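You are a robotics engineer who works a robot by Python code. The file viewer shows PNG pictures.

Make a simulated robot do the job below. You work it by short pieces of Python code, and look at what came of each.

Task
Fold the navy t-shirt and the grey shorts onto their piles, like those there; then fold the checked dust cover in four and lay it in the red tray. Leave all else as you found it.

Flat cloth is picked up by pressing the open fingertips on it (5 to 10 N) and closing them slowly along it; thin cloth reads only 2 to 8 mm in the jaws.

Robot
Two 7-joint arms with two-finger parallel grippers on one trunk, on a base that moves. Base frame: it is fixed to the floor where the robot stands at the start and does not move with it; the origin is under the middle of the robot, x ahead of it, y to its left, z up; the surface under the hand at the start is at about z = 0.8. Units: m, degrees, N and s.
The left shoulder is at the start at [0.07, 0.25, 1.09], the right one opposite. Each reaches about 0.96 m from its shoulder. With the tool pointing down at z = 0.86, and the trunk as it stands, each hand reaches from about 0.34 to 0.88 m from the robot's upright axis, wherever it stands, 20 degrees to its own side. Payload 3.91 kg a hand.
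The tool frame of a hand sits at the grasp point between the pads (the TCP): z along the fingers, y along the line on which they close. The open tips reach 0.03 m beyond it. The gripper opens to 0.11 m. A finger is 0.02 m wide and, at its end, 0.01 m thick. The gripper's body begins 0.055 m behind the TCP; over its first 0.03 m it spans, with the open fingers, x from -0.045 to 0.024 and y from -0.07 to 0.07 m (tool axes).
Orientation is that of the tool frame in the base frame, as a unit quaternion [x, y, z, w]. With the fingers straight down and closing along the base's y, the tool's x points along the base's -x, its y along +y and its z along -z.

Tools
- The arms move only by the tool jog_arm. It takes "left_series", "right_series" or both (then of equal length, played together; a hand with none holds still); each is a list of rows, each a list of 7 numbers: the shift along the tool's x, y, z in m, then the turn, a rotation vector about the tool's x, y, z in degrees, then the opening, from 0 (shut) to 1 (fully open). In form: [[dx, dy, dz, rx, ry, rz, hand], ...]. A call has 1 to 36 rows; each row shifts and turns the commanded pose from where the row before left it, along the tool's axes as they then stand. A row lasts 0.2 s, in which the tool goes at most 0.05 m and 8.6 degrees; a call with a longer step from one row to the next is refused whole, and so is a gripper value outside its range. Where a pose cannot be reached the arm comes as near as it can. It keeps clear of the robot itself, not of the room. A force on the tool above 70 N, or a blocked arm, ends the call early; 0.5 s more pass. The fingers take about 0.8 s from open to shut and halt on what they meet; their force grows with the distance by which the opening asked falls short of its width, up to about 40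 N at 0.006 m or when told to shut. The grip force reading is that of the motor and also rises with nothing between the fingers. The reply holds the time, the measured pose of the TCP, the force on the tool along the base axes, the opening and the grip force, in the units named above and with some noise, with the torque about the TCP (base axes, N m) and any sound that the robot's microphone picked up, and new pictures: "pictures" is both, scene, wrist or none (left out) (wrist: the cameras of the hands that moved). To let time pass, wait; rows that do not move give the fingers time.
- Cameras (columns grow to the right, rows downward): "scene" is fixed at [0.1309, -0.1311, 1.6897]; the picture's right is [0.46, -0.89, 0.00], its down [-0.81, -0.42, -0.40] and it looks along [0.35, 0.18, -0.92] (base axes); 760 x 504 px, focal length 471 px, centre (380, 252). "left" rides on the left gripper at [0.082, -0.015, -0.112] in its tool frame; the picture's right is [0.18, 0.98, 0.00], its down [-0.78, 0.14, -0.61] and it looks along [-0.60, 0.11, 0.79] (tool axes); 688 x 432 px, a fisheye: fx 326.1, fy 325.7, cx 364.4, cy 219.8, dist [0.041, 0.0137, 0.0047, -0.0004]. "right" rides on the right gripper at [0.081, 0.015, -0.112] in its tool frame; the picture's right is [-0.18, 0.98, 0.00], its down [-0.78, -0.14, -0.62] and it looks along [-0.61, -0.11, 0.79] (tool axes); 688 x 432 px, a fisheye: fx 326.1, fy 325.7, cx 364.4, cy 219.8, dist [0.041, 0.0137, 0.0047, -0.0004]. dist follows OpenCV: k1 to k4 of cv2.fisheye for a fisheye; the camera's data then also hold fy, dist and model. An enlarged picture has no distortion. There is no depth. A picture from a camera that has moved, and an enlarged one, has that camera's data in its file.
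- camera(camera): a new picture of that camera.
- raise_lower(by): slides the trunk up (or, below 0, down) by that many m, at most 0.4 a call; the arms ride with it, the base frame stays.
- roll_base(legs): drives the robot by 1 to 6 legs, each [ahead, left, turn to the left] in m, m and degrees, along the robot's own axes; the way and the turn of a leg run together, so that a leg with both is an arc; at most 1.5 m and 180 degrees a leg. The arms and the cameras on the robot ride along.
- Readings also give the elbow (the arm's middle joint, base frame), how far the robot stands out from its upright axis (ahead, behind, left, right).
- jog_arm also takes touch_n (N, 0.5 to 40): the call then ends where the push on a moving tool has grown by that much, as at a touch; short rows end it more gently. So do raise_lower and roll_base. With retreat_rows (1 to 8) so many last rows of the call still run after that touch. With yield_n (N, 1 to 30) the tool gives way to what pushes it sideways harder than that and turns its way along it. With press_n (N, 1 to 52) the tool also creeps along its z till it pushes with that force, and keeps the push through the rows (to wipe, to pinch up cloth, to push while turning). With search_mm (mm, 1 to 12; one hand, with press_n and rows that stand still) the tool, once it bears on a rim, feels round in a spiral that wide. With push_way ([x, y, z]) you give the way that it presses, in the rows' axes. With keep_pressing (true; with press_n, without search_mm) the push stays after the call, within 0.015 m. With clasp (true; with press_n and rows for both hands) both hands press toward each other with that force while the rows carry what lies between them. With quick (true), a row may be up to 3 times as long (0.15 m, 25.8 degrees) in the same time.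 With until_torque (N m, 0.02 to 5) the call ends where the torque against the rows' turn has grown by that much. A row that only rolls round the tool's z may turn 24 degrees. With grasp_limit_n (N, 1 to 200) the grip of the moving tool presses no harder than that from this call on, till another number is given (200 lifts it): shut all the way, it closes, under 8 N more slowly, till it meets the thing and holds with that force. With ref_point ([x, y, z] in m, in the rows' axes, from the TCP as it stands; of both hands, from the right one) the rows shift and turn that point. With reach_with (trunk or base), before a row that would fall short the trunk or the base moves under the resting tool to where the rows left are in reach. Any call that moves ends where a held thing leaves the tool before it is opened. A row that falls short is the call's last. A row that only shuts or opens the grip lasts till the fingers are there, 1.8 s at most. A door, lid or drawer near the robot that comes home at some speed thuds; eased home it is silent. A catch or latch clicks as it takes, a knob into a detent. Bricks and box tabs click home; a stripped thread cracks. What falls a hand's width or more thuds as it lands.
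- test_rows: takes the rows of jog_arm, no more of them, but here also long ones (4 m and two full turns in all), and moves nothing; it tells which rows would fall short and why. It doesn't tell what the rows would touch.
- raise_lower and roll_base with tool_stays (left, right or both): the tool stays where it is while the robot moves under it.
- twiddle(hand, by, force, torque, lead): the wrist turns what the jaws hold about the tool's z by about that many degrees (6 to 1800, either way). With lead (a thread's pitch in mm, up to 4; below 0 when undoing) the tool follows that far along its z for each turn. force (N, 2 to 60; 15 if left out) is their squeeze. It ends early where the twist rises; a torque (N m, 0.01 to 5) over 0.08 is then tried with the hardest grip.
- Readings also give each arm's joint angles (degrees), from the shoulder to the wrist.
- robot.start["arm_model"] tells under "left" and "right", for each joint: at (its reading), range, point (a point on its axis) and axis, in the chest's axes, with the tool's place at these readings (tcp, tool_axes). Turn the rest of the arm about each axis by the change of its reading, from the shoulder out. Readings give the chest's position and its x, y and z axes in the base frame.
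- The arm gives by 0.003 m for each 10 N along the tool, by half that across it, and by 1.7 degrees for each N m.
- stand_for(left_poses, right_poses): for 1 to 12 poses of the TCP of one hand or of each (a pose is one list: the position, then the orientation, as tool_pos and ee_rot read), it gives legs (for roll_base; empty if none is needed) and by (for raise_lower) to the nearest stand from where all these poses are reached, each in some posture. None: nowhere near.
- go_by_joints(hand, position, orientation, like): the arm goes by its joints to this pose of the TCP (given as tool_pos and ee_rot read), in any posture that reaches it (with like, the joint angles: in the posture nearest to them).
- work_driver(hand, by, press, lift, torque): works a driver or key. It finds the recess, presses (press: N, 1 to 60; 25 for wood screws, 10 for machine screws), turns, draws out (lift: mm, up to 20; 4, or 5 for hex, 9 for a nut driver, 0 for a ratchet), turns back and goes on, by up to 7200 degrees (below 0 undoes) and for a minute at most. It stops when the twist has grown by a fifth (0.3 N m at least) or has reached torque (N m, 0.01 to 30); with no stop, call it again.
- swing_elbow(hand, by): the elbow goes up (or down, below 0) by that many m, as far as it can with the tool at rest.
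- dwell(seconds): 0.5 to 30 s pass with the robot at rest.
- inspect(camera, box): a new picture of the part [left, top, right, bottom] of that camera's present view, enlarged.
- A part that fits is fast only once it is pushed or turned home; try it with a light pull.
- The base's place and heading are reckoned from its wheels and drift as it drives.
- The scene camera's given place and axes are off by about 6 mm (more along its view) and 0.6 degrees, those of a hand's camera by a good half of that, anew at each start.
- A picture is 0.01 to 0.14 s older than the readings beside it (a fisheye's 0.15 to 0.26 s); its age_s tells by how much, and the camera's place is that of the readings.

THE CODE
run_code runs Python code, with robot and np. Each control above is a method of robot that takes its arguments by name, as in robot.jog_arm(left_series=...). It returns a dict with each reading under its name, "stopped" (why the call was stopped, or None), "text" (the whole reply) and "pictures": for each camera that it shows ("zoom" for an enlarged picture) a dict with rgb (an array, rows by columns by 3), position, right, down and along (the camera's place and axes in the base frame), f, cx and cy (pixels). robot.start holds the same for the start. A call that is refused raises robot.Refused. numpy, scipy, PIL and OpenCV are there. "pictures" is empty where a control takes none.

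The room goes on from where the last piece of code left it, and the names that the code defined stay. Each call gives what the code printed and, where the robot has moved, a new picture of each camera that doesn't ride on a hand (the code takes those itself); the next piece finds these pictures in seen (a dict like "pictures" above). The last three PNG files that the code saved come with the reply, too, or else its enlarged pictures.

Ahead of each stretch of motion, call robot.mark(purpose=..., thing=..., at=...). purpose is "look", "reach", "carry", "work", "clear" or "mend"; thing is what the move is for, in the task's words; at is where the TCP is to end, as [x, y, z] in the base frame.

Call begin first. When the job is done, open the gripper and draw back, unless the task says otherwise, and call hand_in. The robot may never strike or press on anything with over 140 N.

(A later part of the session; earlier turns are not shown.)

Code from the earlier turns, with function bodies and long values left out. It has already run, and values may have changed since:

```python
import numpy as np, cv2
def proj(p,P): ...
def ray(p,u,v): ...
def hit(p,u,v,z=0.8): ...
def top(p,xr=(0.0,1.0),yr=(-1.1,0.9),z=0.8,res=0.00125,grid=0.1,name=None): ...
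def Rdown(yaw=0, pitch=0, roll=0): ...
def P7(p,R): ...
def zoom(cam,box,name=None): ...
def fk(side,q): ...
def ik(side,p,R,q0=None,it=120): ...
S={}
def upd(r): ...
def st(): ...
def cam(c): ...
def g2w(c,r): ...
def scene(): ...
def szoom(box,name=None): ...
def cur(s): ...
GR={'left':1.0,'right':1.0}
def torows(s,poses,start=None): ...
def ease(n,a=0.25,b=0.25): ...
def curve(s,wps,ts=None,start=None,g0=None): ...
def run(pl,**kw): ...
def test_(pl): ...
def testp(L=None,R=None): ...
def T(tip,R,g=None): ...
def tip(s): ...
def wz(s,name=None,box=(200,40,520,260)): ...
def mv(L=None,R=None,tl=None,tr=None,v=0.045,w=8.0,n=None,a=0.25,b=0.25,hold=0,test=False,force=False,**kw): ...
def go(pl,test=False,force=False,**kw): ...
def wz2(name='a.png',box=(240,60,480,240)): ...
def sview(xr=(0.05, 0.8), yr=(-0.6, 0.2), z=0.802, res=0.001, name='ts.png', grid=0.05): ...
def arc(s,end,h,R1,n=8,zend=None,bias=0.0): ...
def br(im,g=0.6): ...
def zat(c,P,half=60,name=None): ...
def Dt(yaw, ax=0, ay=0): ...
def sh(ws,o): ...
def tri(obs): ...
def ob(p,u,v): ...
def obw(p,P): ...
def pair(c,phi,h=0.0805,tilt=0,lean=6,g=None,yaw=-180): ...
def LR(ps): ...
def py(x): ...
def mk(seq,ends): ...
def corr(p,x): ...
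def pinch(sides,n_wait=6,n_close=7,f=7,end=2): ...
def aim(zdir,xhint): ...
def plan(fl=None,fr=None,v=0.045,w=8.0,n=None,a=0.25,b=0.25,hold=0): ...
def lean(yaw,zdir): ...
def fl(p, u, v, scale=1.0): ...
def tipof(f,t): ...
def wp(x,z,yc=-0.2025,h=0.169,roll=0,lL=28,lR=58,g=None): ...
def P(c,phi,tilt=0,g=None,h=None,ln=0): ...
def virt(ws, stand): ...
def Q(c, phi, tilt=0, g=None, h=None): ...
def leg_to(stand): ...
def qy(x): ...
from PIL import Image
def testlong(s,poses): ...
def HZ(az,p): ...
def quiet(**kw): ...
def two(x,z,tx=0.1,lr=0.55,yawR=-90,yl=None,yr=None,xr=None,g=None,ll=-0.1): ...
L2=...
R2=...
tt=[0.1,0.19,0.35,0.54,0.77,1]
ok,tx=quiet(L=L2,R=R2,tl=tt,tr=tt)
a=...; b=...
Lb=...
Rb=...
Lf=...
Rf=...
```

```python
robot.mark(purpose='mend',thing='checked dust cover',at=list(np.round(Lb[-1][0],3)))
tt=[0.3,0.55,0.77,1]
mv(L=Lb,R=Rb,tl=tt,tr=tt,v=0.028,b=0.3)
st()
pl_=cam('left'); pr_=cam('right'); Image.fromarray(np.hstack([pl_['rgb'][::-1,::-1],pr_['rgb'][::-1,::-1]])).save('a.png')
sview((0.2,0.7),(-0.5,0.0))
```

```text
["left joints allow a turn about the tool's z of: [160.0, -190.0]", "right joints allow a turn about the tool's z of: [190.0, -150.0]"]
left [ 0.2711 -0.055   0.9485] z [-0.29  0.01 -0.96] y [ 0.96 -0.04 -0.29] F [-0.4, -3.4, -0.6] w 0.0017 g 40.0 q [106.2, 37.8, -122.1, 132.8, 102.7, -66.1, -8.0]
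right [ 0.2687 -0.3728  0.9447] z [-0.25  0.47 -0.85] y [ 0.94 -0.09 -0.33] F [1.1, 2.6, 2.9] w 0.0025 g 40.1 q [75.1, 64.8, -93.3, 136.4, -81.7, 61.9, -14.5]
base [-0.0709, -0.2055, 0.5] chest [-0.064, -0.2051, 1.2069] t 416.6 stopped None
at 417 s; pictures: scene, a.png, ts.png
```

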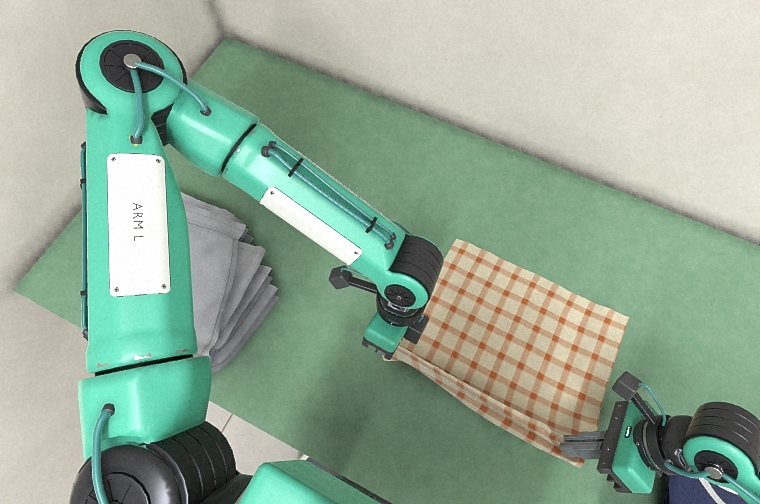

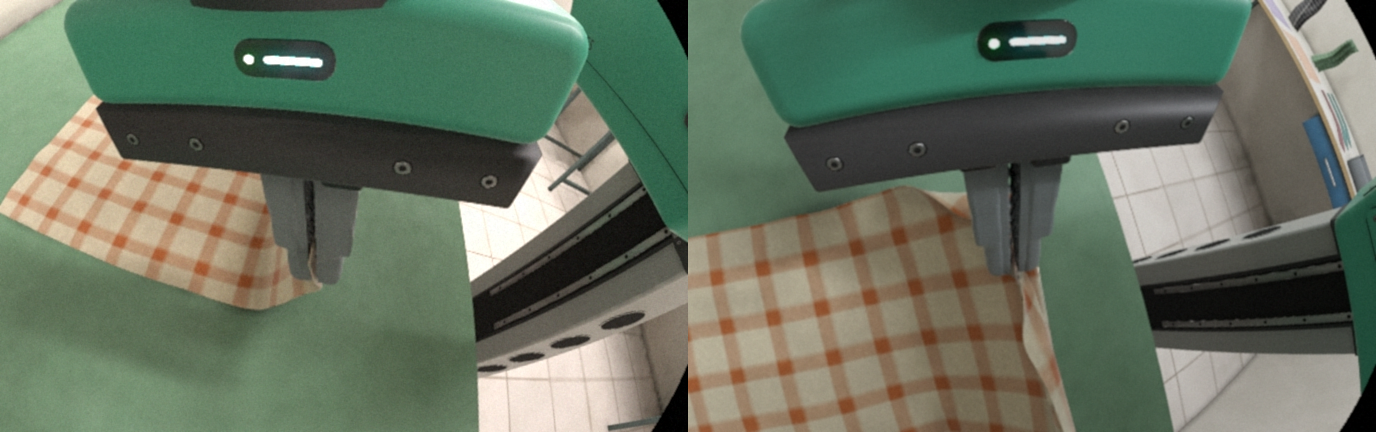

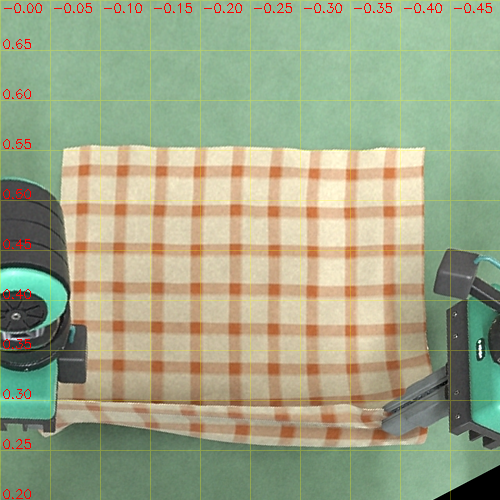

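```python
Lf[-1]=T([0.525,-0.078,0.826],lean(-100,[-0.8,0.25,-1])); Rf[-1]=T([0.524,-0.382,0.82],lean(-135,[-0.3,0.3,-1]))
robot.mark(purpose='work',thing='checked dust cover',at=list(np.round(Lf[-1][0],3)))
tt=[0.24,0.49,0.76,1]
mv(L=Lf,R=Rf,tl=tt,tr=tt,v=0.022,b=0.3)
st()
a,b=wz2('a.png',(220,20,500,260))
sview((0.25,0.7),(-0.5,0.0))
```

```text
["left joints allow a turn about the tool's z of: [110.0, -240.0]", "right joints allow a turn about the tool's z of: [180.0, -160.0]"]
left [ 0.5427 -0.0817  0.8497] z [-0.61  0.19 -0.77] y [ 0.77 -0.1  -0.63] F [-0.4, -2.8, -0.3] w 0.0017 g 40.3 q [85.4, 8.6, -120.2, 53.9, 121.3, -98.9, -59.8]
right [ 0.5323 -0.3888  0.8471] z [-0.28  0.27 -0.92] y [ 0.65 -0.65 -0.39] F [0.8, 2.3, 3.8] w 0.0025 g 39.5 q [77.1, 38.5, -97.2, 82.9, -74.7, 74.4, -5.1]
base [-0.071, -0.2055, 0.5] chest [-0.0618, -0.2055, 1.2065] t 420.9 stopped None
at 421 s; pictures: scene, a.png, ts.png
```

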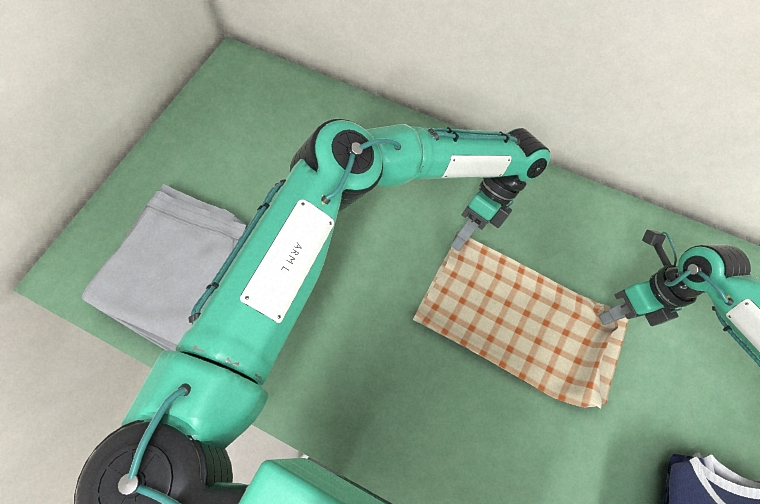

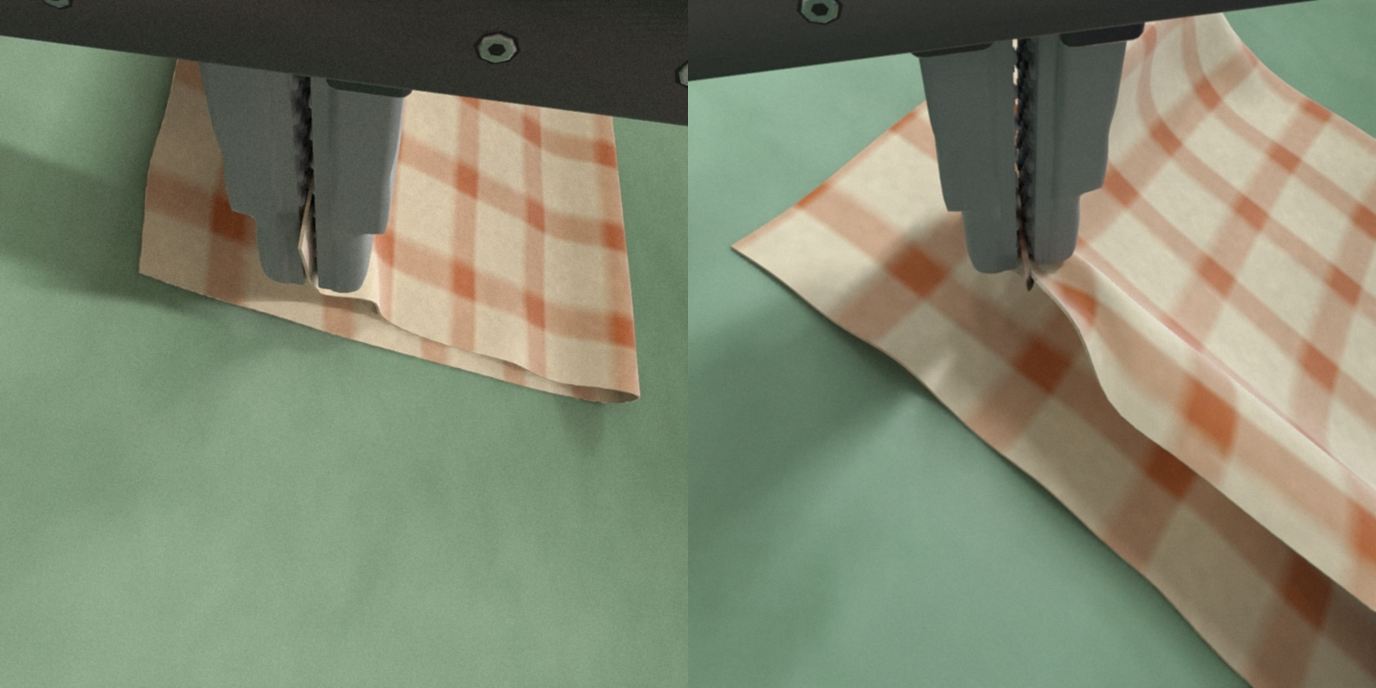

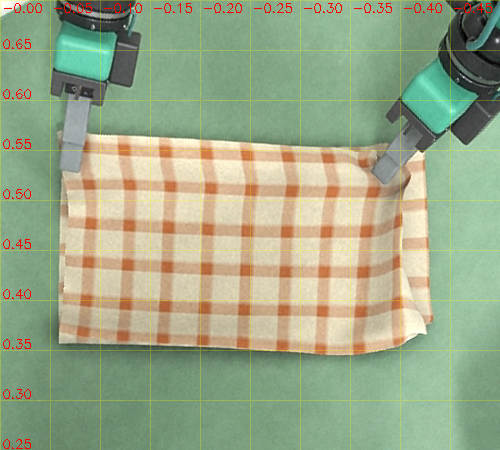

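```python
RLc=cur('left')[1]; RRc=cur('right')[1]; tl0=tip('left'); tr0=tip('right')
zl=RLc.as_matrix()[:,2]; zr=RRc.as_matrix()[:,2]
robot.mark(purpose='clear',thing='checked dust cover',at=[0.56,-0.09,0.97])
r=robot.jog_arm(left_series=[[0,0,-0.001,0,0,0,g] for g in (0.07,0.14,0.21,0.27)],right_series=[[0,0.002,-0.001,0,0,0,g] for g in (0.1,0.2,0.32,0.42)]); upd(r); GR['left']=0.27; GR['right']=0.42
Lc=[T(tl0-0.05*zl+[0.005,0,-0.005],RLc,0.3),T([0.575,-0.10,0.95],lean(-60,[-0.3,0,-1]),0.45)]
Rc=[T(tr0-0.05*zr,RRc,0.45),T([0.46,-0.42,0.96],lean(-160,[0,0.2,-1]),0.45)]
print(quiet(L=Lc,R=Rc,tl=[0.35,1],tr=[0.35,1]))
mv(L=Lc,R=Rc,tl=[0.35,1],tr=[0.35,1],v=0.03)
st()
sview((0.25,0.7),(-0.5,0.0))
pl_=cam('left'); pr_=cam('right'); Image.fromarray(np.hstack([pl_['rgb'][::-1,::-1],pr_['rgb'][::-1,::-1]])).save('a.png')
```

```text
(True, '9 rows: every row is in reach\n')
["left joints allow a turn about the tool's z of: [160.0, -200.0]", "right joints allow a turn about the tool's z of: [130.0, -210.0]"]
left [ 0.5824 -0.1004  0.979 ] z [-0.28  0.01 -0.96] y [ 0.83  0.5  -0.24] F [-0.3, 0.6, -0.2] w 0.0498 g 0.1 q [102.5, 16.4, -119.5, 71.2, 122.7, -81.9, -15.5]
right [ 0.4603 -0.4258  0.9892] z [-0.    0.19 -0.98] y [ 0.34 -0.92 -0.18] F [1.1, -1.1, 3.4] w 0.0493 g 0.0 q [92.2, 55.1, -97.4, 114.2, -85.4, 74.8, 38.7]
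base [-0.0709, -0.2055, 0.5] chest [-0.0625, -0.2057, 1.2073] t 424.8 stopped None
at 425 s; pictures: scene, ts.png, a.png
```

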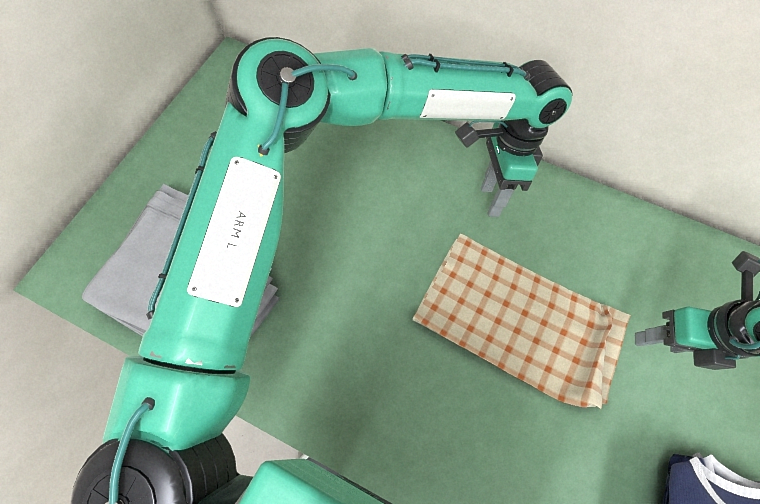

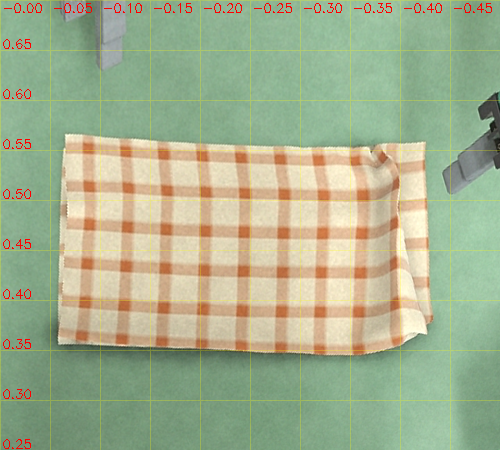

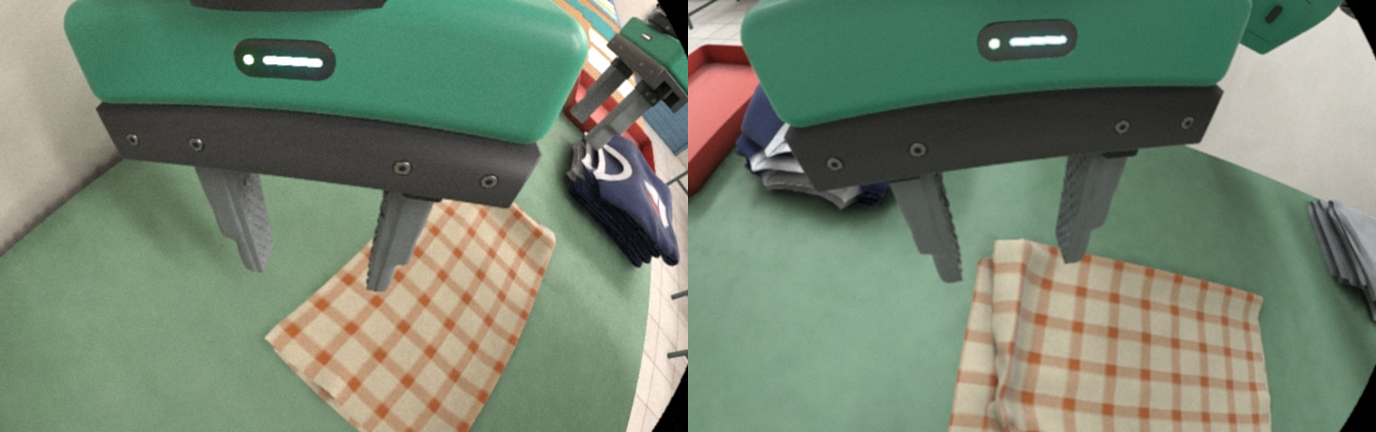

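```python
z4=zoom('right',(310,0,450,210)); Image.fromarray(z4['rgb'][::-1,::-1]).save('z4.png')
z3=szoom((565,290,650,415),'z3.png')
z5=zoom('right',(330,0,420,70)); Image.fromarray(z5['rgb'][::-1,::-1]).save('z5.png')
```

```text
at 425 s; pictures: z4.png, z3.png, z5.png
```

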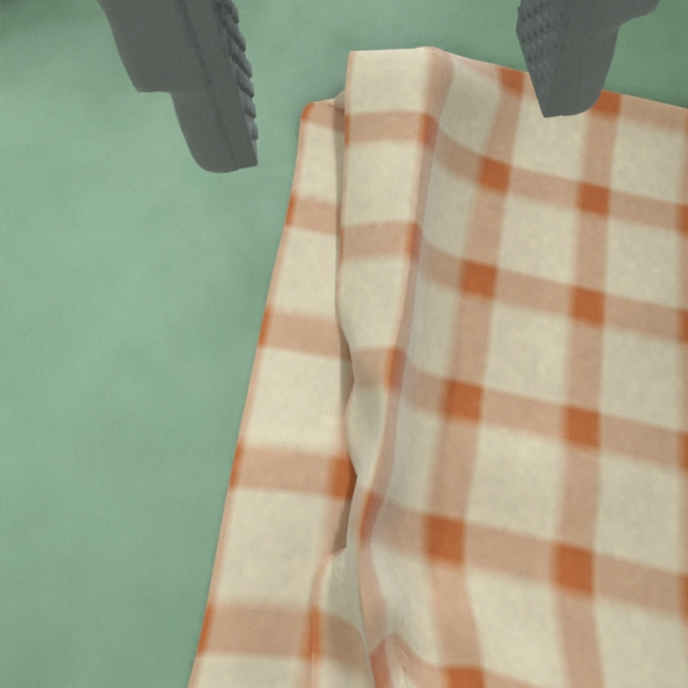

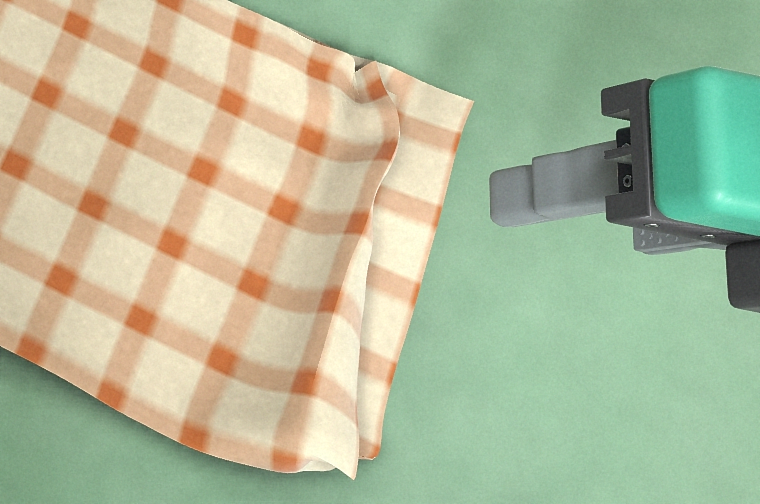

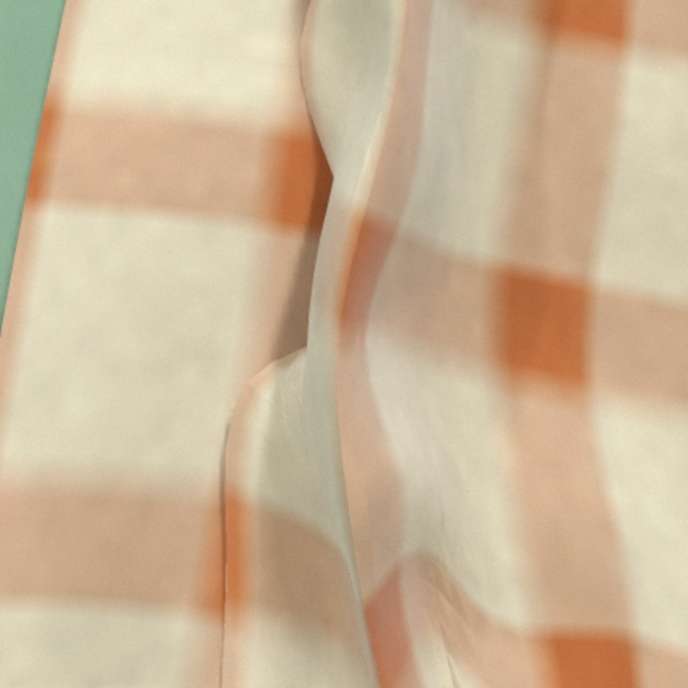

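```python
YM=-0.244
RN=lean(0,[0.07,0,-1]); RF=lean(-180,[-0.07,0,-1])
Lp=[T([0.45,-0.125,0.93],lean(-28,[-0.05,0,-1]),0.45),T([0.385,-0.2,0.885],lean(-5,[0.07,0,-1]),0.45),T([0.385,YM,0.85],RN,0.45)]
Rp=[T([0.52,-0.39,0.94],lean(-170,[-0.03,0.1,-1]),0.45),T([0.54,-0.295,0.89],lean(-178,[-0.07,0.03,-1]),0.45),T([0.538,YM,0.85],RF,0.45)]
tt=[0.42,0.77,1]
ok,tx=quiet(L=Lp+[T([0.385,YM,0.805],RN)],R=Rp+[T([0.538,YM,0.805],RF)]); print(ok,tx)
if ok is True:
    robot.mark(purpose='reach',thing='checked dust cover',at=[0.383,YM,0.835])
    mv(L=Lp,R=Rp,tl=tt,tr=tt,v=0.04)
    st()
    a,b=wz2('a.png',(200,0,520,280))
```

```text
True 13 rows: every row is in reach

["left joints allow a turn about the tool's z of: [270.0, -70.0]", "right joints allow a turn about the tool's z of: [100.0, -230.0]"]
left [ 0.3833 -0.2444  0.8803] z [ 0.07 -0.   -1.  ] y [ 0.  1. -0.] F [0.1, 0.5, 0.1] w 0.0498 g 0.1 q [107.6, 0.2, -129.1, 108.1, 92.0, -49.0, 102.0]
right [ 0.5393 -0.2437  0.8804] z [-0.07  0.01 -1.  ] y [ 0.   -1.   -0.01] F [1.0, -1.1, 3.7] w 0.0493 g 0.0 q [85.1, 19.2, -103.0, 84.4, -89.8, 76.2, 65.7]
base [-0.071, -0.2055, 0.5] chest [-0.0622, -0.2054, 1.2069] t 427.6 stopped None
at 428 s; pictures: scene, a.png
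```

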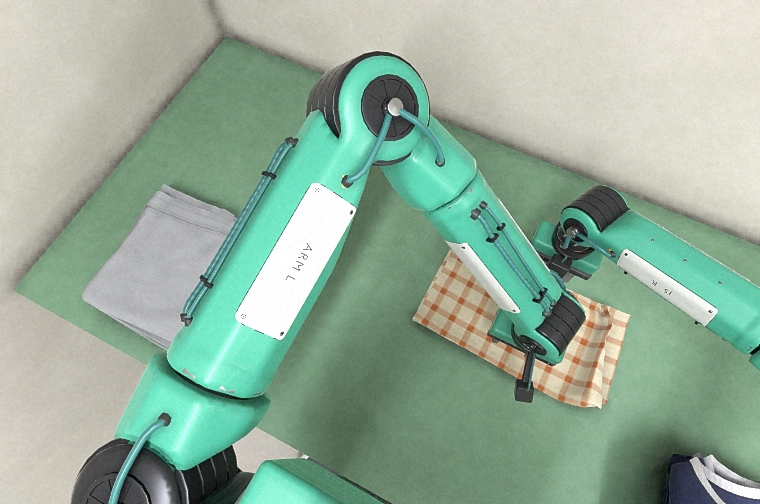

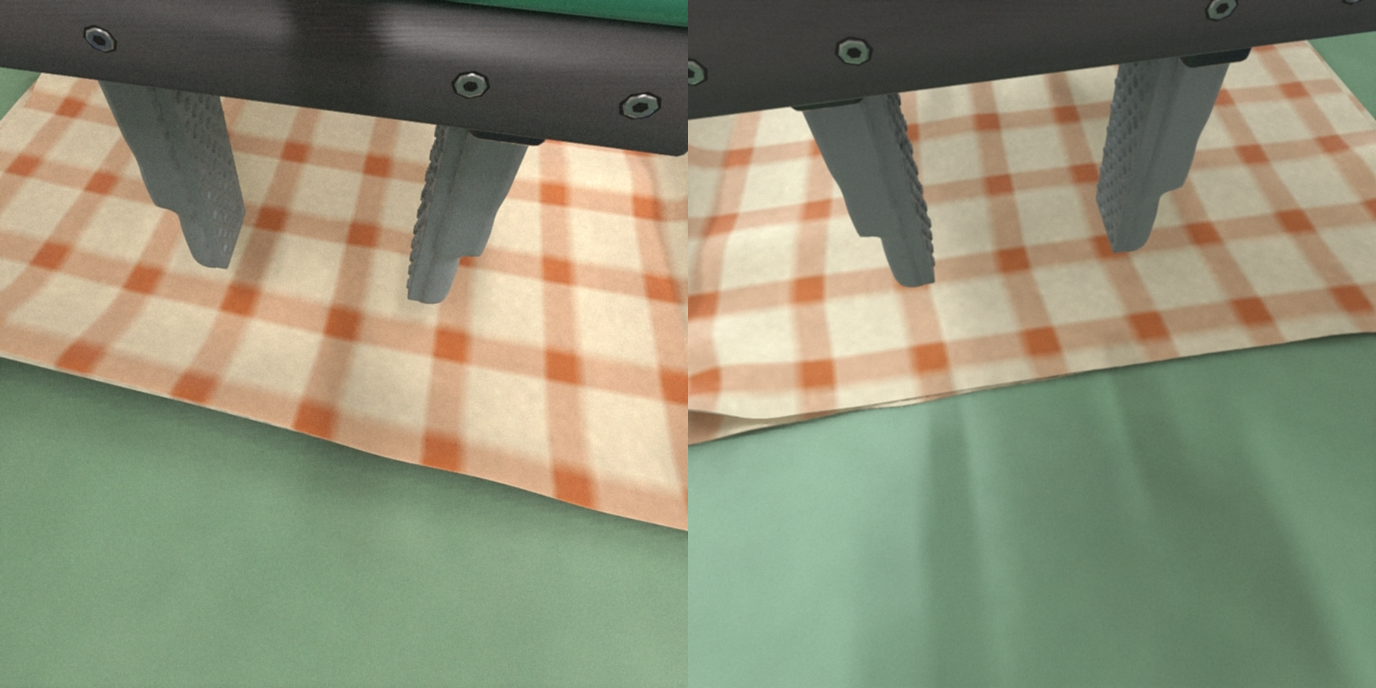

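```python
for uv in [(190,400),(312,436),(442,468)]: print('fold',hit(a,*fl(a,*uv),0.808))
for uv in [(237,297),(343,324),(451,343)]: print('x',hit(a,*fl(a,*uv),0.805))
for uv in [(935,398),(1050,378),(1155,360)]: print('edge',hit(b,*fl(b,uv[0]-688,uv[1]),0.803))
for uv in [(930,357),(1042,341),(1148,325)]: print('x',hit(b,*fl(b,uv[0]-688,uv[1]),0.803))
```

```text
fold [ 0.34586401 -0.2071163   0.808     ]
fold [ 0.34250018 -0.24636422  0.808     ]
fold [ 0.34083936 -0.28499573  0.808     ]
x [ 0.38398097 -0.21042244  0.805     ]
x [ 0.38077652 -0.24943182  0.805     ]
x [ 0.38071957 -0.28659714  0.805     ]
edge [ 0.55976484 -0.2760603   0.803     ]
edge [ 0.56009692 -0.23853867  0.803     ]
edge [ 0.56049838 -0.20279898  0.803     ]
x [ 0.54600857 -0.27668458  0.803     ]
x [ 0.54725297 -0.23855568  0.803     ]
x [ 0.54816995 -0.20103073  0.803     ]
at 428 s; pictures: none, as the robot has not moved
```

```python
robot.mark(purpose='reach',thing='checked dust cover',at=[0.371,-0.251,0.833])
mv(L=[T([0.373,-0.251,0.807],RN,0.45)],R=[T([0.535,-0.243,0.806],RF,0.45)],v=0.025,b=0.4)
st()
pinch(['left','right'],n_wait=6,n_close=8,f=11)
st()
a,b=wz2('a.png',(240,40,480,260))
```

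```text
["left joints allow a turn about the tool's z of: [270.0, -70.0]", "right joints allow a turn about the tool's z of: [110.0, -230.0]"]
left [ 0.3724 -0.2517  0.8362] z [ 0.07 -0.   -1.  ] y [-0.01  1.   -0.  ] F [0.1, 0.6, 0.0] w 0.0498 g 0.1 q [100.9, -1.0, -129.5, 106.0, 85.2, -50.0, 106.3]
right [ 0.5388 -0.243   0.8362] z [-0.07 -0.01 -1.  ] y [ 0.   -1.    0.01] F [0.9, -0.9, 3.8] w 0.0493 g 0.0 q [81.7, 17.7, -104.8, 81.5, -92.1, 73.6, 65.0]
base [-0.071, -0.2055, 0.5] chest [-0.0624, -0.2053, 1.2066] t 429.1 stopped None
["left joints allow a turn about the tool's z of: [270.0, -70.0]", "right joints allow a turn about the tool's z of: [110.0, -230.0]"]
left [ 0.3729 -0.2523  0.8296] z [ 0.07 -0.01 -1.  ] y [-0.    1.   -0.01] F [-0.5, -0.2, 12.4] w 0.0017 g 39.9 q [99.6, -0.7, -129.4, 105.2, 84.4, -50.2, 105.7]
right [ 0.5377 -0.2426  0.8318] z [-0.07 -0.01 -1.  ] y [ 0.   -1.    0.01] F [1.2, -2.3, 9.4] w 0.002 g 40.5 q [81.2, 17.5, -104.9, 81.1, -92.6, 73.3, 65.1]
base [-0.0709, -0.2055, 0.5] chest [-0.0642, -0.2056, 1.2066] t 439.0 stopped None
at 439 s; pictures: scene, a.png
```

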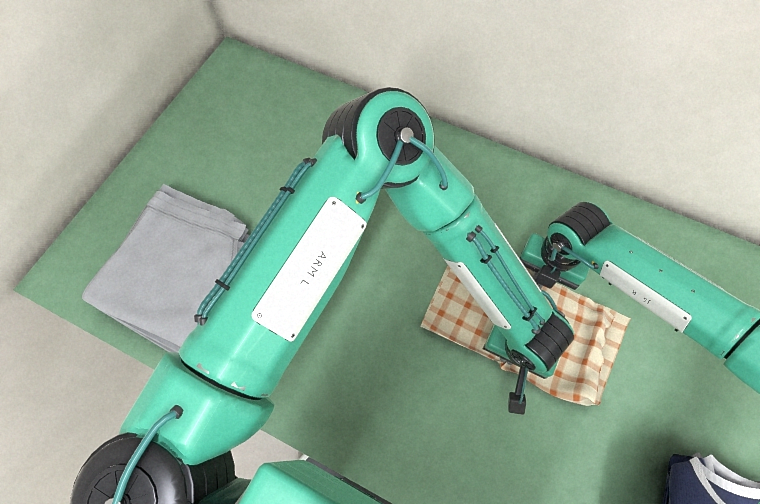

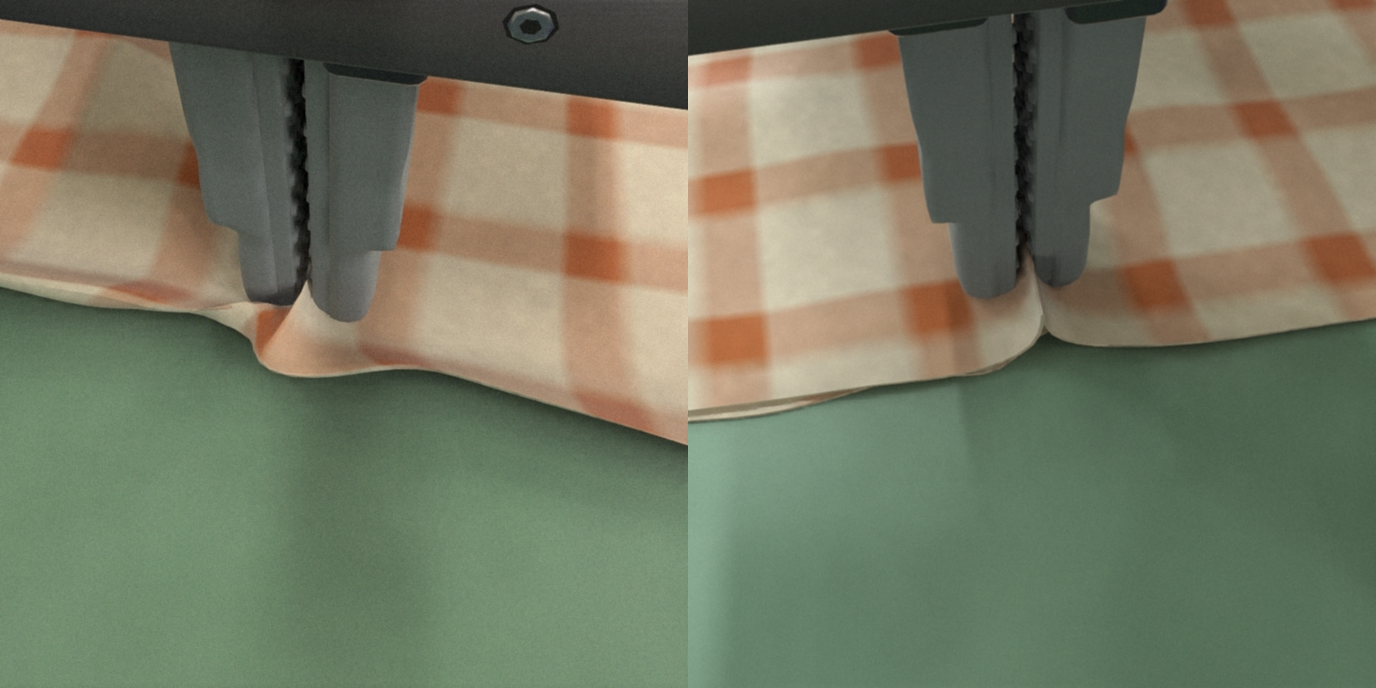

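```python
GR['left']=0; GR['right']=0
robot.mark(purpose='work',thing='checked dust cover',at=[0.372,-0.251,1.03])
mv(L=[T([0.374,-0.251,0.85],RN,0)],R=[T([0.535,-0.243,0.85],RF,0)],v=0.015,b=0.2)
st()
a,b=wz2('a.png',(220,20,500,260))
```

```text
["left joints allow a turn about the tool's z of: [270.0, -70.0]", "right joints allow a turn about the tool's z of: [100.0, -230.0]"]
left [ 0.3715 -0.2504  0.8755] z [ 0.07 -0.   -1.  ] y [-0.  1. -0.] F [0.0, 0.7, -0.5] w 0.0017 g 39.1 q [104.4, 1.0, -126.3, 108.8, 88.6, -52.5, 104.6]
right [ 0.5369 -0.2433  0.8766] z [-0.08  0.   -1.  ] y [ 0. -1. -0.] F [1.0, -1.0, 3.7] w 0.002 g 39.6 q [84.5, 19.1, -102.8, 84.3, -90.0, 76.6, 65.8]
base [-0.0709, -0.2055, 0.5] chest [-0.0625, -0.2053, 1.2068] t 440.9 stopped None
at 441 s; pictures: scene, a.png
```

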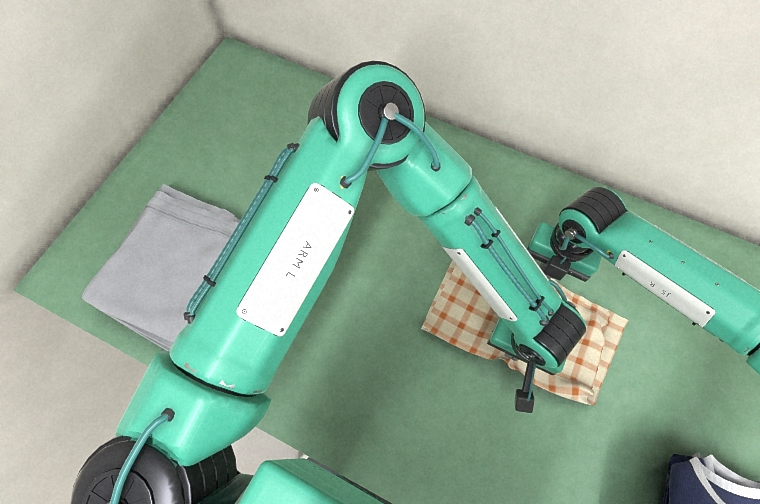

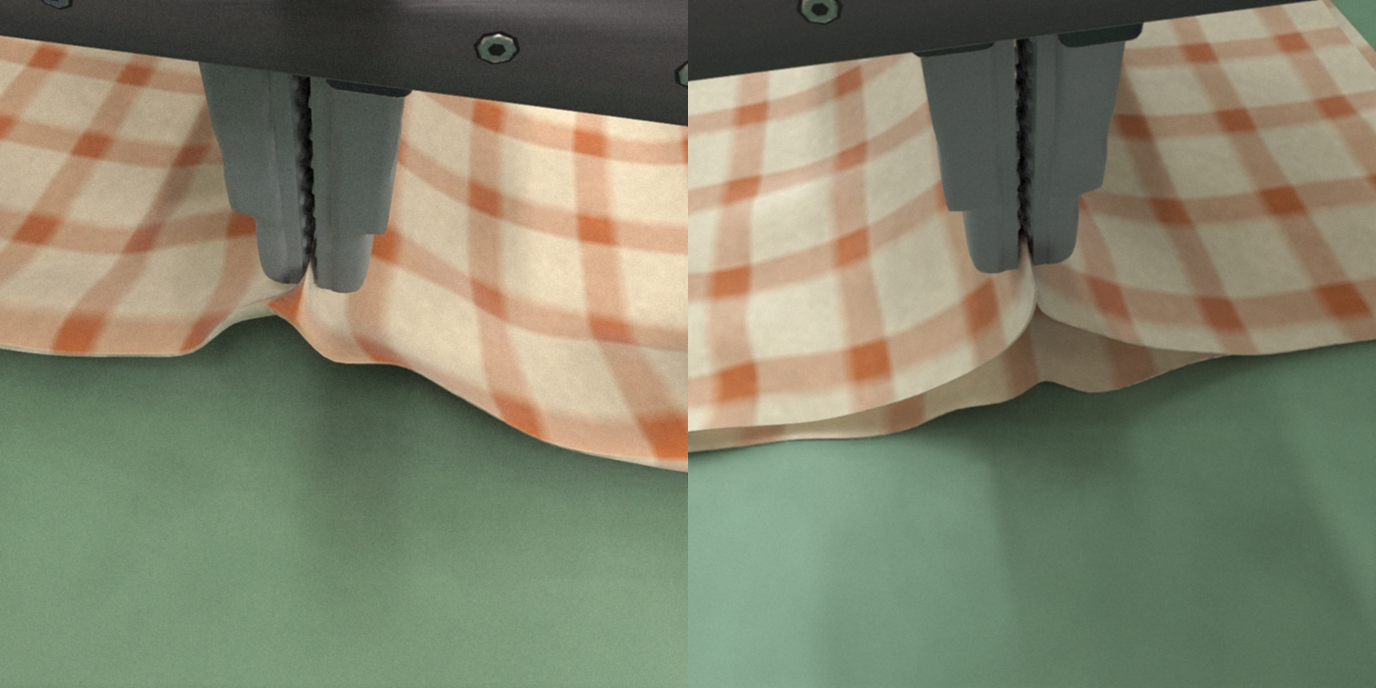

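```python
robot.mark(purpose='mend',thing='checked dust cover',at=[0.371,-0.251,0.833])
mv(L=[T([0.373,-0.251,0.805],RN,0)],R=[T([0.533,-0.243,0.805],RF,0)],v=0.015,b=0.4)
gs=[0,0,0]+list(np.linspace(0.08,0.8,10))+[0.8]
rows=[[0,0,0,0,0,0,float(g)] for g in gs]
r=robot.jog_arm(left_series=rows,right_series=rows,press_n=8); upd(r); GR['left']=0.8; GR['right']=0.8
st()
a,b=wz2('a.png',(180,0,540,280))
```

```text
["left joints allow a turn about the tool's z of: [270.0, -70.0]", "right joints allow a turn about the tool's z of: [110.0, -230.0]"]
left [ 0.3714 -0.2513  0.8297] z [ 0.07  0.   -1.  ] y [0. 1. 0.] F [-0.2, 3.2, 8.2] w 0.0879 g 0.0 q [99.0, -0.3, -128.8, 105.7, 83.2, -51.5, 106.3]
right [ 0.535  -0.243   0.8323] z [-0.07  0.   -1.  ] y [-0. -1.  0.] F [1.1, -1.3, 5.8] w 0.0879 g 0.1 q [80.9, 18.1, -104.3, 81.9, -93.0, 73.4, 65.5]
base [-0.0709, -0.2055, 0.5] chest [-0.0634, -0.205, 1.2066] t 452.0 stopped None
at 452 s; pictures: scene, a.png
```

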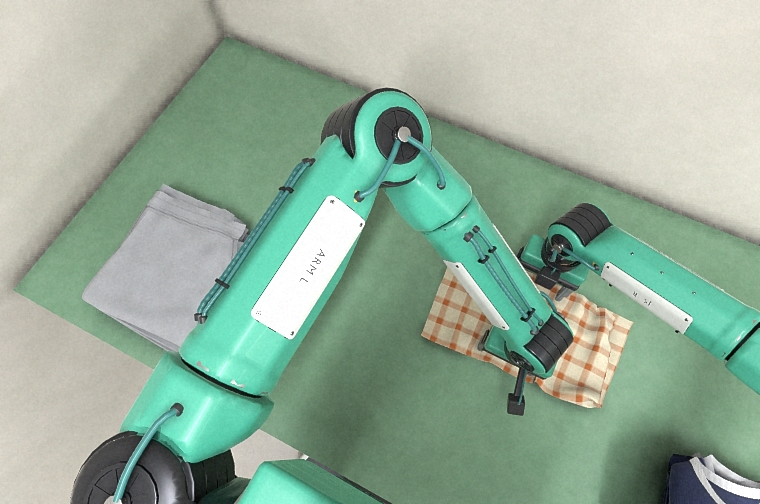

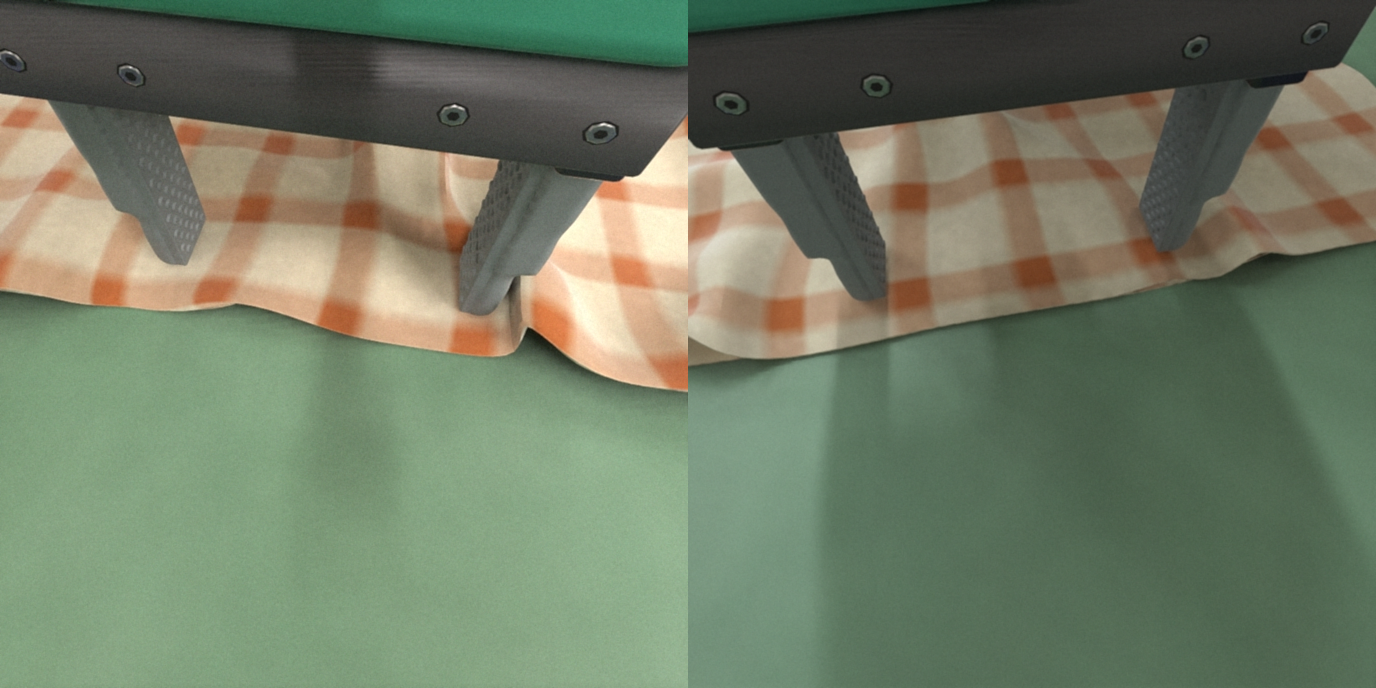

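```python
robot.mark(purpose='reach',thing='checked dust cover',at=[0.535,-0.243,0.831])
r=robot.jog_arm(right_series=[[0,0,0,0,0,0,0.8]]*7,press_n=13.5); upd(r); st()
fl_=S['left']['force'] if 'left' in S and isinstance(S['left'],dict) and 'force' in S['left'] else None
print(fl_)
```

```text
left [ 0.3713 -0.2515  0.8297] z [ 0.07  0.   -1.  ] y [0. 1. 0.] F [0.5, 2.8, 7.1] w 0.0879 g 0.0 q [99.0, -0.3, -128.8, 105.6, 83.2, -51.4, 106.3]
right [ 0.5352 -0.243   0.8319] z [-0.07  0.   -1.  ] y [-0. -1. -0.] F [0.3, -3.3, 13.4] w 0.0879 g 0.0 q [80.8, 18.1, -104.2, 81.8, -93.0, 73.4, 65.3]
base [-0.071, -0.2055, 0.5] chest [-0.0641, -0.2053, 1.2068] t 453.7 stopped None
None
at 454 s; pictures: scene
```

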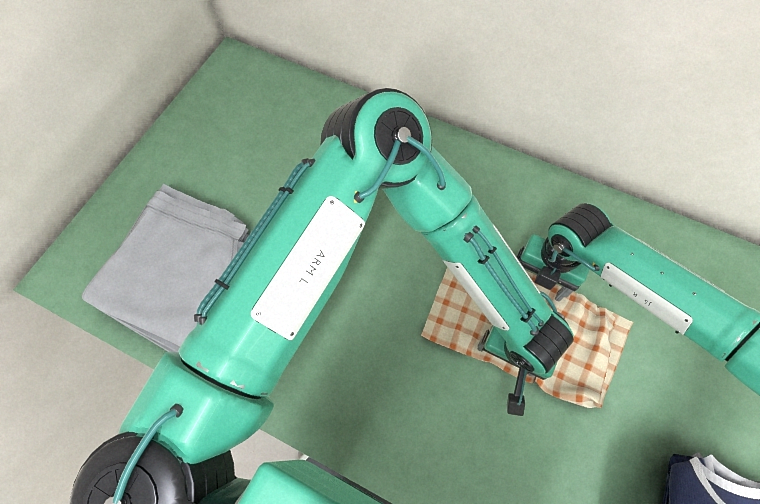

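```python
gs=list(np.linspace(0.74,0.0,13))+[0,0]
rl=[[0,0,0.0005 if i==0 else 0,0,0,0,float(g)] for i,g in enumerate(gs)]
rr=[[0,0,0,0,0,0,float(g)] for g in gs]
r=robot.jog_arm(left_series=rl,right_series=rr); upd(r); GR['left']=0; GR['right']=0
st()
a,b=wz2('a.png',(240,40,480,260))
```

```text
left [ 0.3716 -0.2517  0.8295] z [ 0.07  0.01 -1.  ] y [0.01 1.   0.01] F [-0.2, 1.4, 9.4] w 0.0031 g 40.0 q [98.6, -0.2, -128.4, 105.2, 83.8, -52.0, 105.2]
right [ 0.5358 -0.2427  0.8319] z [-0.07  0.   -1.  ] y [-0. -1. -0.] F [0.7, -1.6, 12.6] w 0.0028 g 39.7 q [80.7, 18.0, -104.1, 81.6, -93.1, 73.4, 65.4]
base [-0.0709, -0.2055, 0.5] chest [-0.0642, -0.2052, 1.2068] t 459.5 stopped None
at 460 s; pictures: scene, a.png
```

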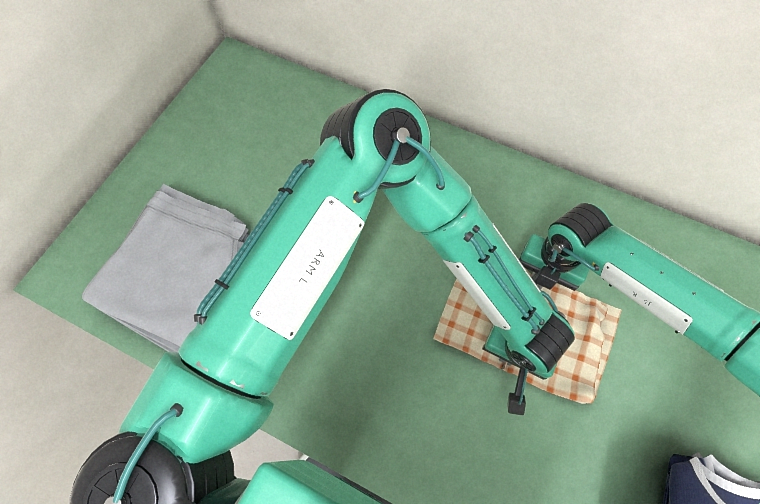

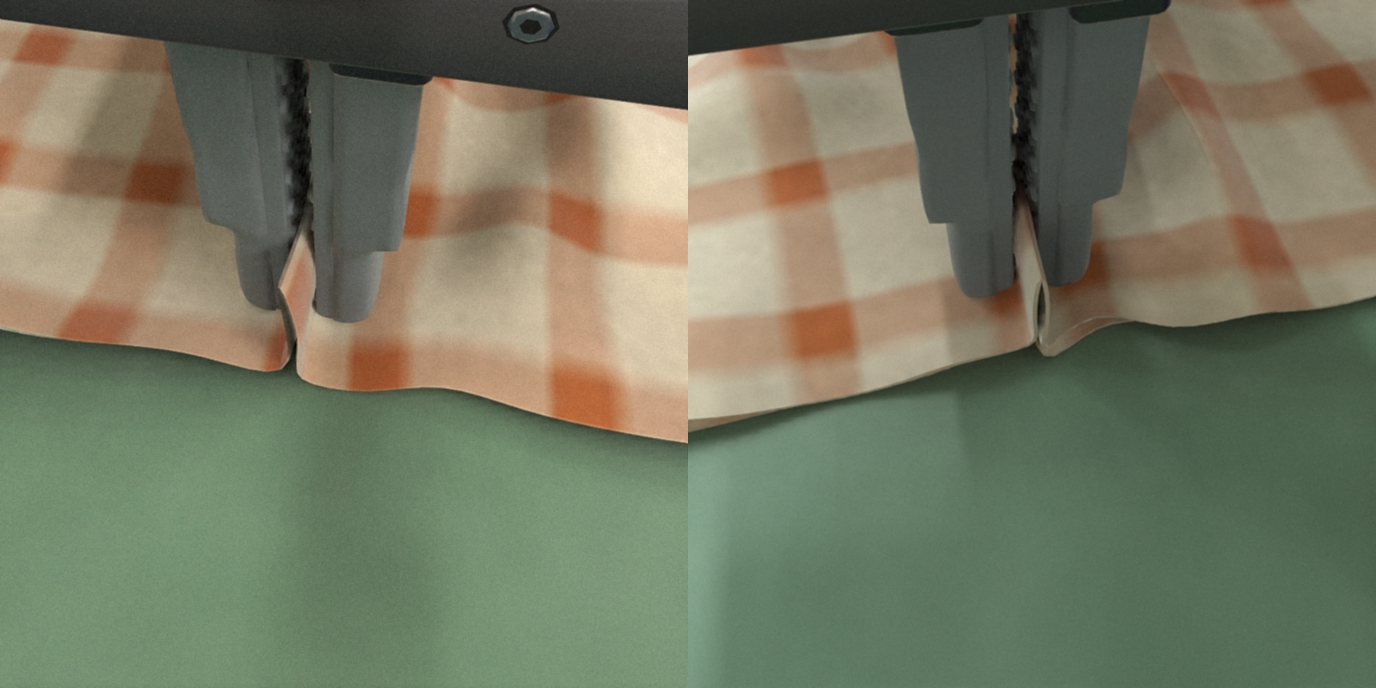

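```python
robot.mark(purpose='work',thing='checked dust cover',at=[0.372,-0.251,1.03])
mv(L=[T([0.374,-0.251,0.86],RN,0)],R=[T([0.533,-0.243,0.86],RF,0)],v=0.018,b=0.2)
st()
a,b=wz2('a.png',(220,20,500,260))
```

```text
["left joints allow a turn about the tool's z of: [270.0, -70.0]", "right joints allow a turn about the tool's z of: [100.0, -230.0]"]
left [ 0.3713 -0.2503  0.887 ] z [ 0.07 -0.   -1.  ] y [-0.01  1.   -0.  ] F [0.3, 0.6, -0.4] w 0.0028 g 40.2 q [104.7, 2.1, -124.6, 109.5, 88.8, -54.4, 104.4]
right [ 0.5347 -0.2435  0.8859] z [-0.08 -0.   -1.  ] y [ 0.01 -1.    0.  ] F [0.9, -1.0, 3.9] w 0.0028 g 40.4 q [84.9, 19.4, -101.9, 85.2, -89.8, 77.9, 66.0]
base [-0.071, -0.2055, 0.5] chest [-0.0625, -0.2052, 1.2069] t 461.1 stopped None
at 461 s; pictures: scene, a.png
```

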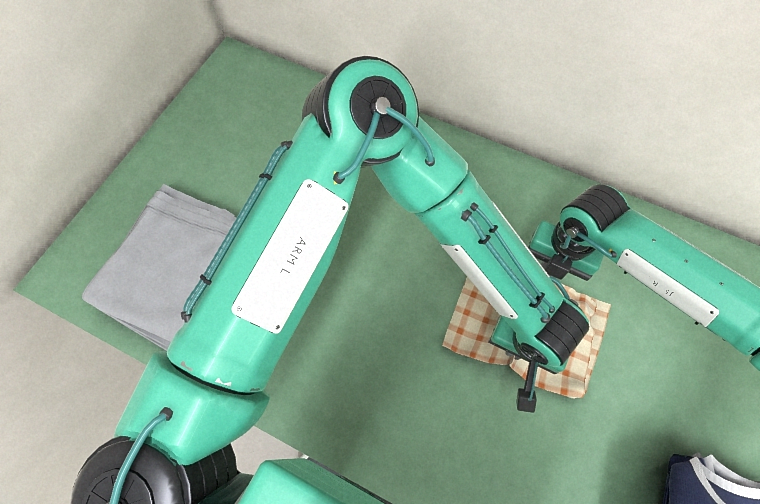

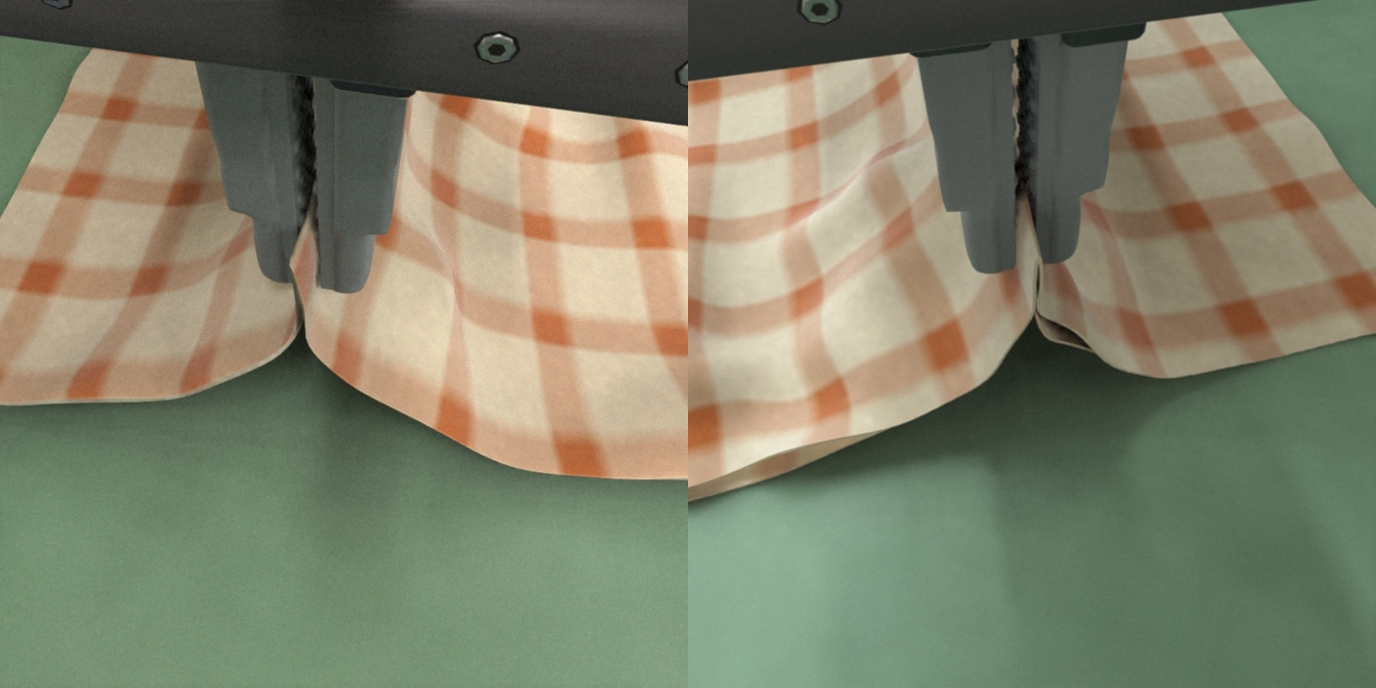

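```python
Lh=[T([0.385,-0.249,1.09],RN,0)]; Rh=[T([0.544,-0.245,1.09],RF,0)]
ok,tx=quiet(L=Lh,R=Rh); print(ok,tx)
if ok is True:
    mv(L=Lh,R=Rh,v=0.03,b=0.3)
    st()
    pl_=cam('left'); pr_=cam('right'); Image.fromarray(np.hstack([pl_['rgb'][::-1,::-1],pr_['rgb'][::-1,::-1]])).save('b.png')
    a,b=wz2('a.png',(220,20,500,260))
    r=robot.dwell(seconds=0.5); print(r['text'])
```

```text
True 7 rows: every row is in reach

["left joints allow a turn about the tool's z of: [260.0, -120.0]", "right joints allow a turn about the tool's z of: [110.0, -230.0]"]
left [ 0.383  -0.2495  1.1194] z [ 0.07  0.   -1.  ] y [-0.  1.  0.] F [0.3, 0.5, -0.4] w 0.0028 g 39.8 q [122.6, 10.9, -106.5, 109.2, 113.7, -72.1, 90.0]
right [ 0.5449 -0.2446  1.1202] z [-0.07  0.   -1.  ] y [-0. -1. -0.] F [0.6, -0.6, 3.7] w 0.0028 g 40.2 q [102.0, 20.3, -91.6, 84.7, -75.6, 95.1, 65.5]
base [-0.071, -0.2055, 0.5] chest [-0.0627, -0.205, 1.2064] t 463.7 stopped None
time: 465.5
left_tool_pos: [0.383, -0.2496, 1.1193]
left_ee_rot: [0.0, 0.999, 0.001, 0.037]
left_force: [0.4, 0.5, -0.5]
left_mean force: [0.42, 0.48, -0.5]
left_wrist_torque: [-0.07, 0.03, 0.01]
left_grip_width: 0.0028
left_finger_force: 40.1
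left_joint angles: [122.6, 10.9, -106.5, 109.2, 113.7, -72.1, 90.0]
left_elbow: [0.337, 0.1051, 1.4161]
right_tool_pos: [0.5449, -0.2446, 1.1203]
right_ee_rot: [0.999, -0.002, -0.035, -0.001]
right_force: [0.6, -0.8, 3.7]
right_mean force: [0.61, -0.84, 3.63]
right_wrist_torque: [0.21, 0.1, -0.04]
right_grip_width: 0.0028
right_finger_force: 39.9
right_joint angles: [102.0, 20.3, -91.6, 84.7, -75.6, 95.1, 65.5]
right_elbow: [0.3791, -0.5709, 1.2861]
trunk travel left (down, up): [-0.642, 0.298]
robot x, y, heading: [-0.0709, -0.2055, 0.5]
stands out: [0.73, 0.29, 0.38, 0.44]
chest position: [-0.0627, -0.205, 1.2064]
chest axes: [[1.0, 0.0079, -0.0043], [-0.0079, 1.0, 0.0004], [0.0043, -0.0003, 1.0]]
at 466 s; pictures: scene, b.png, a.png
```

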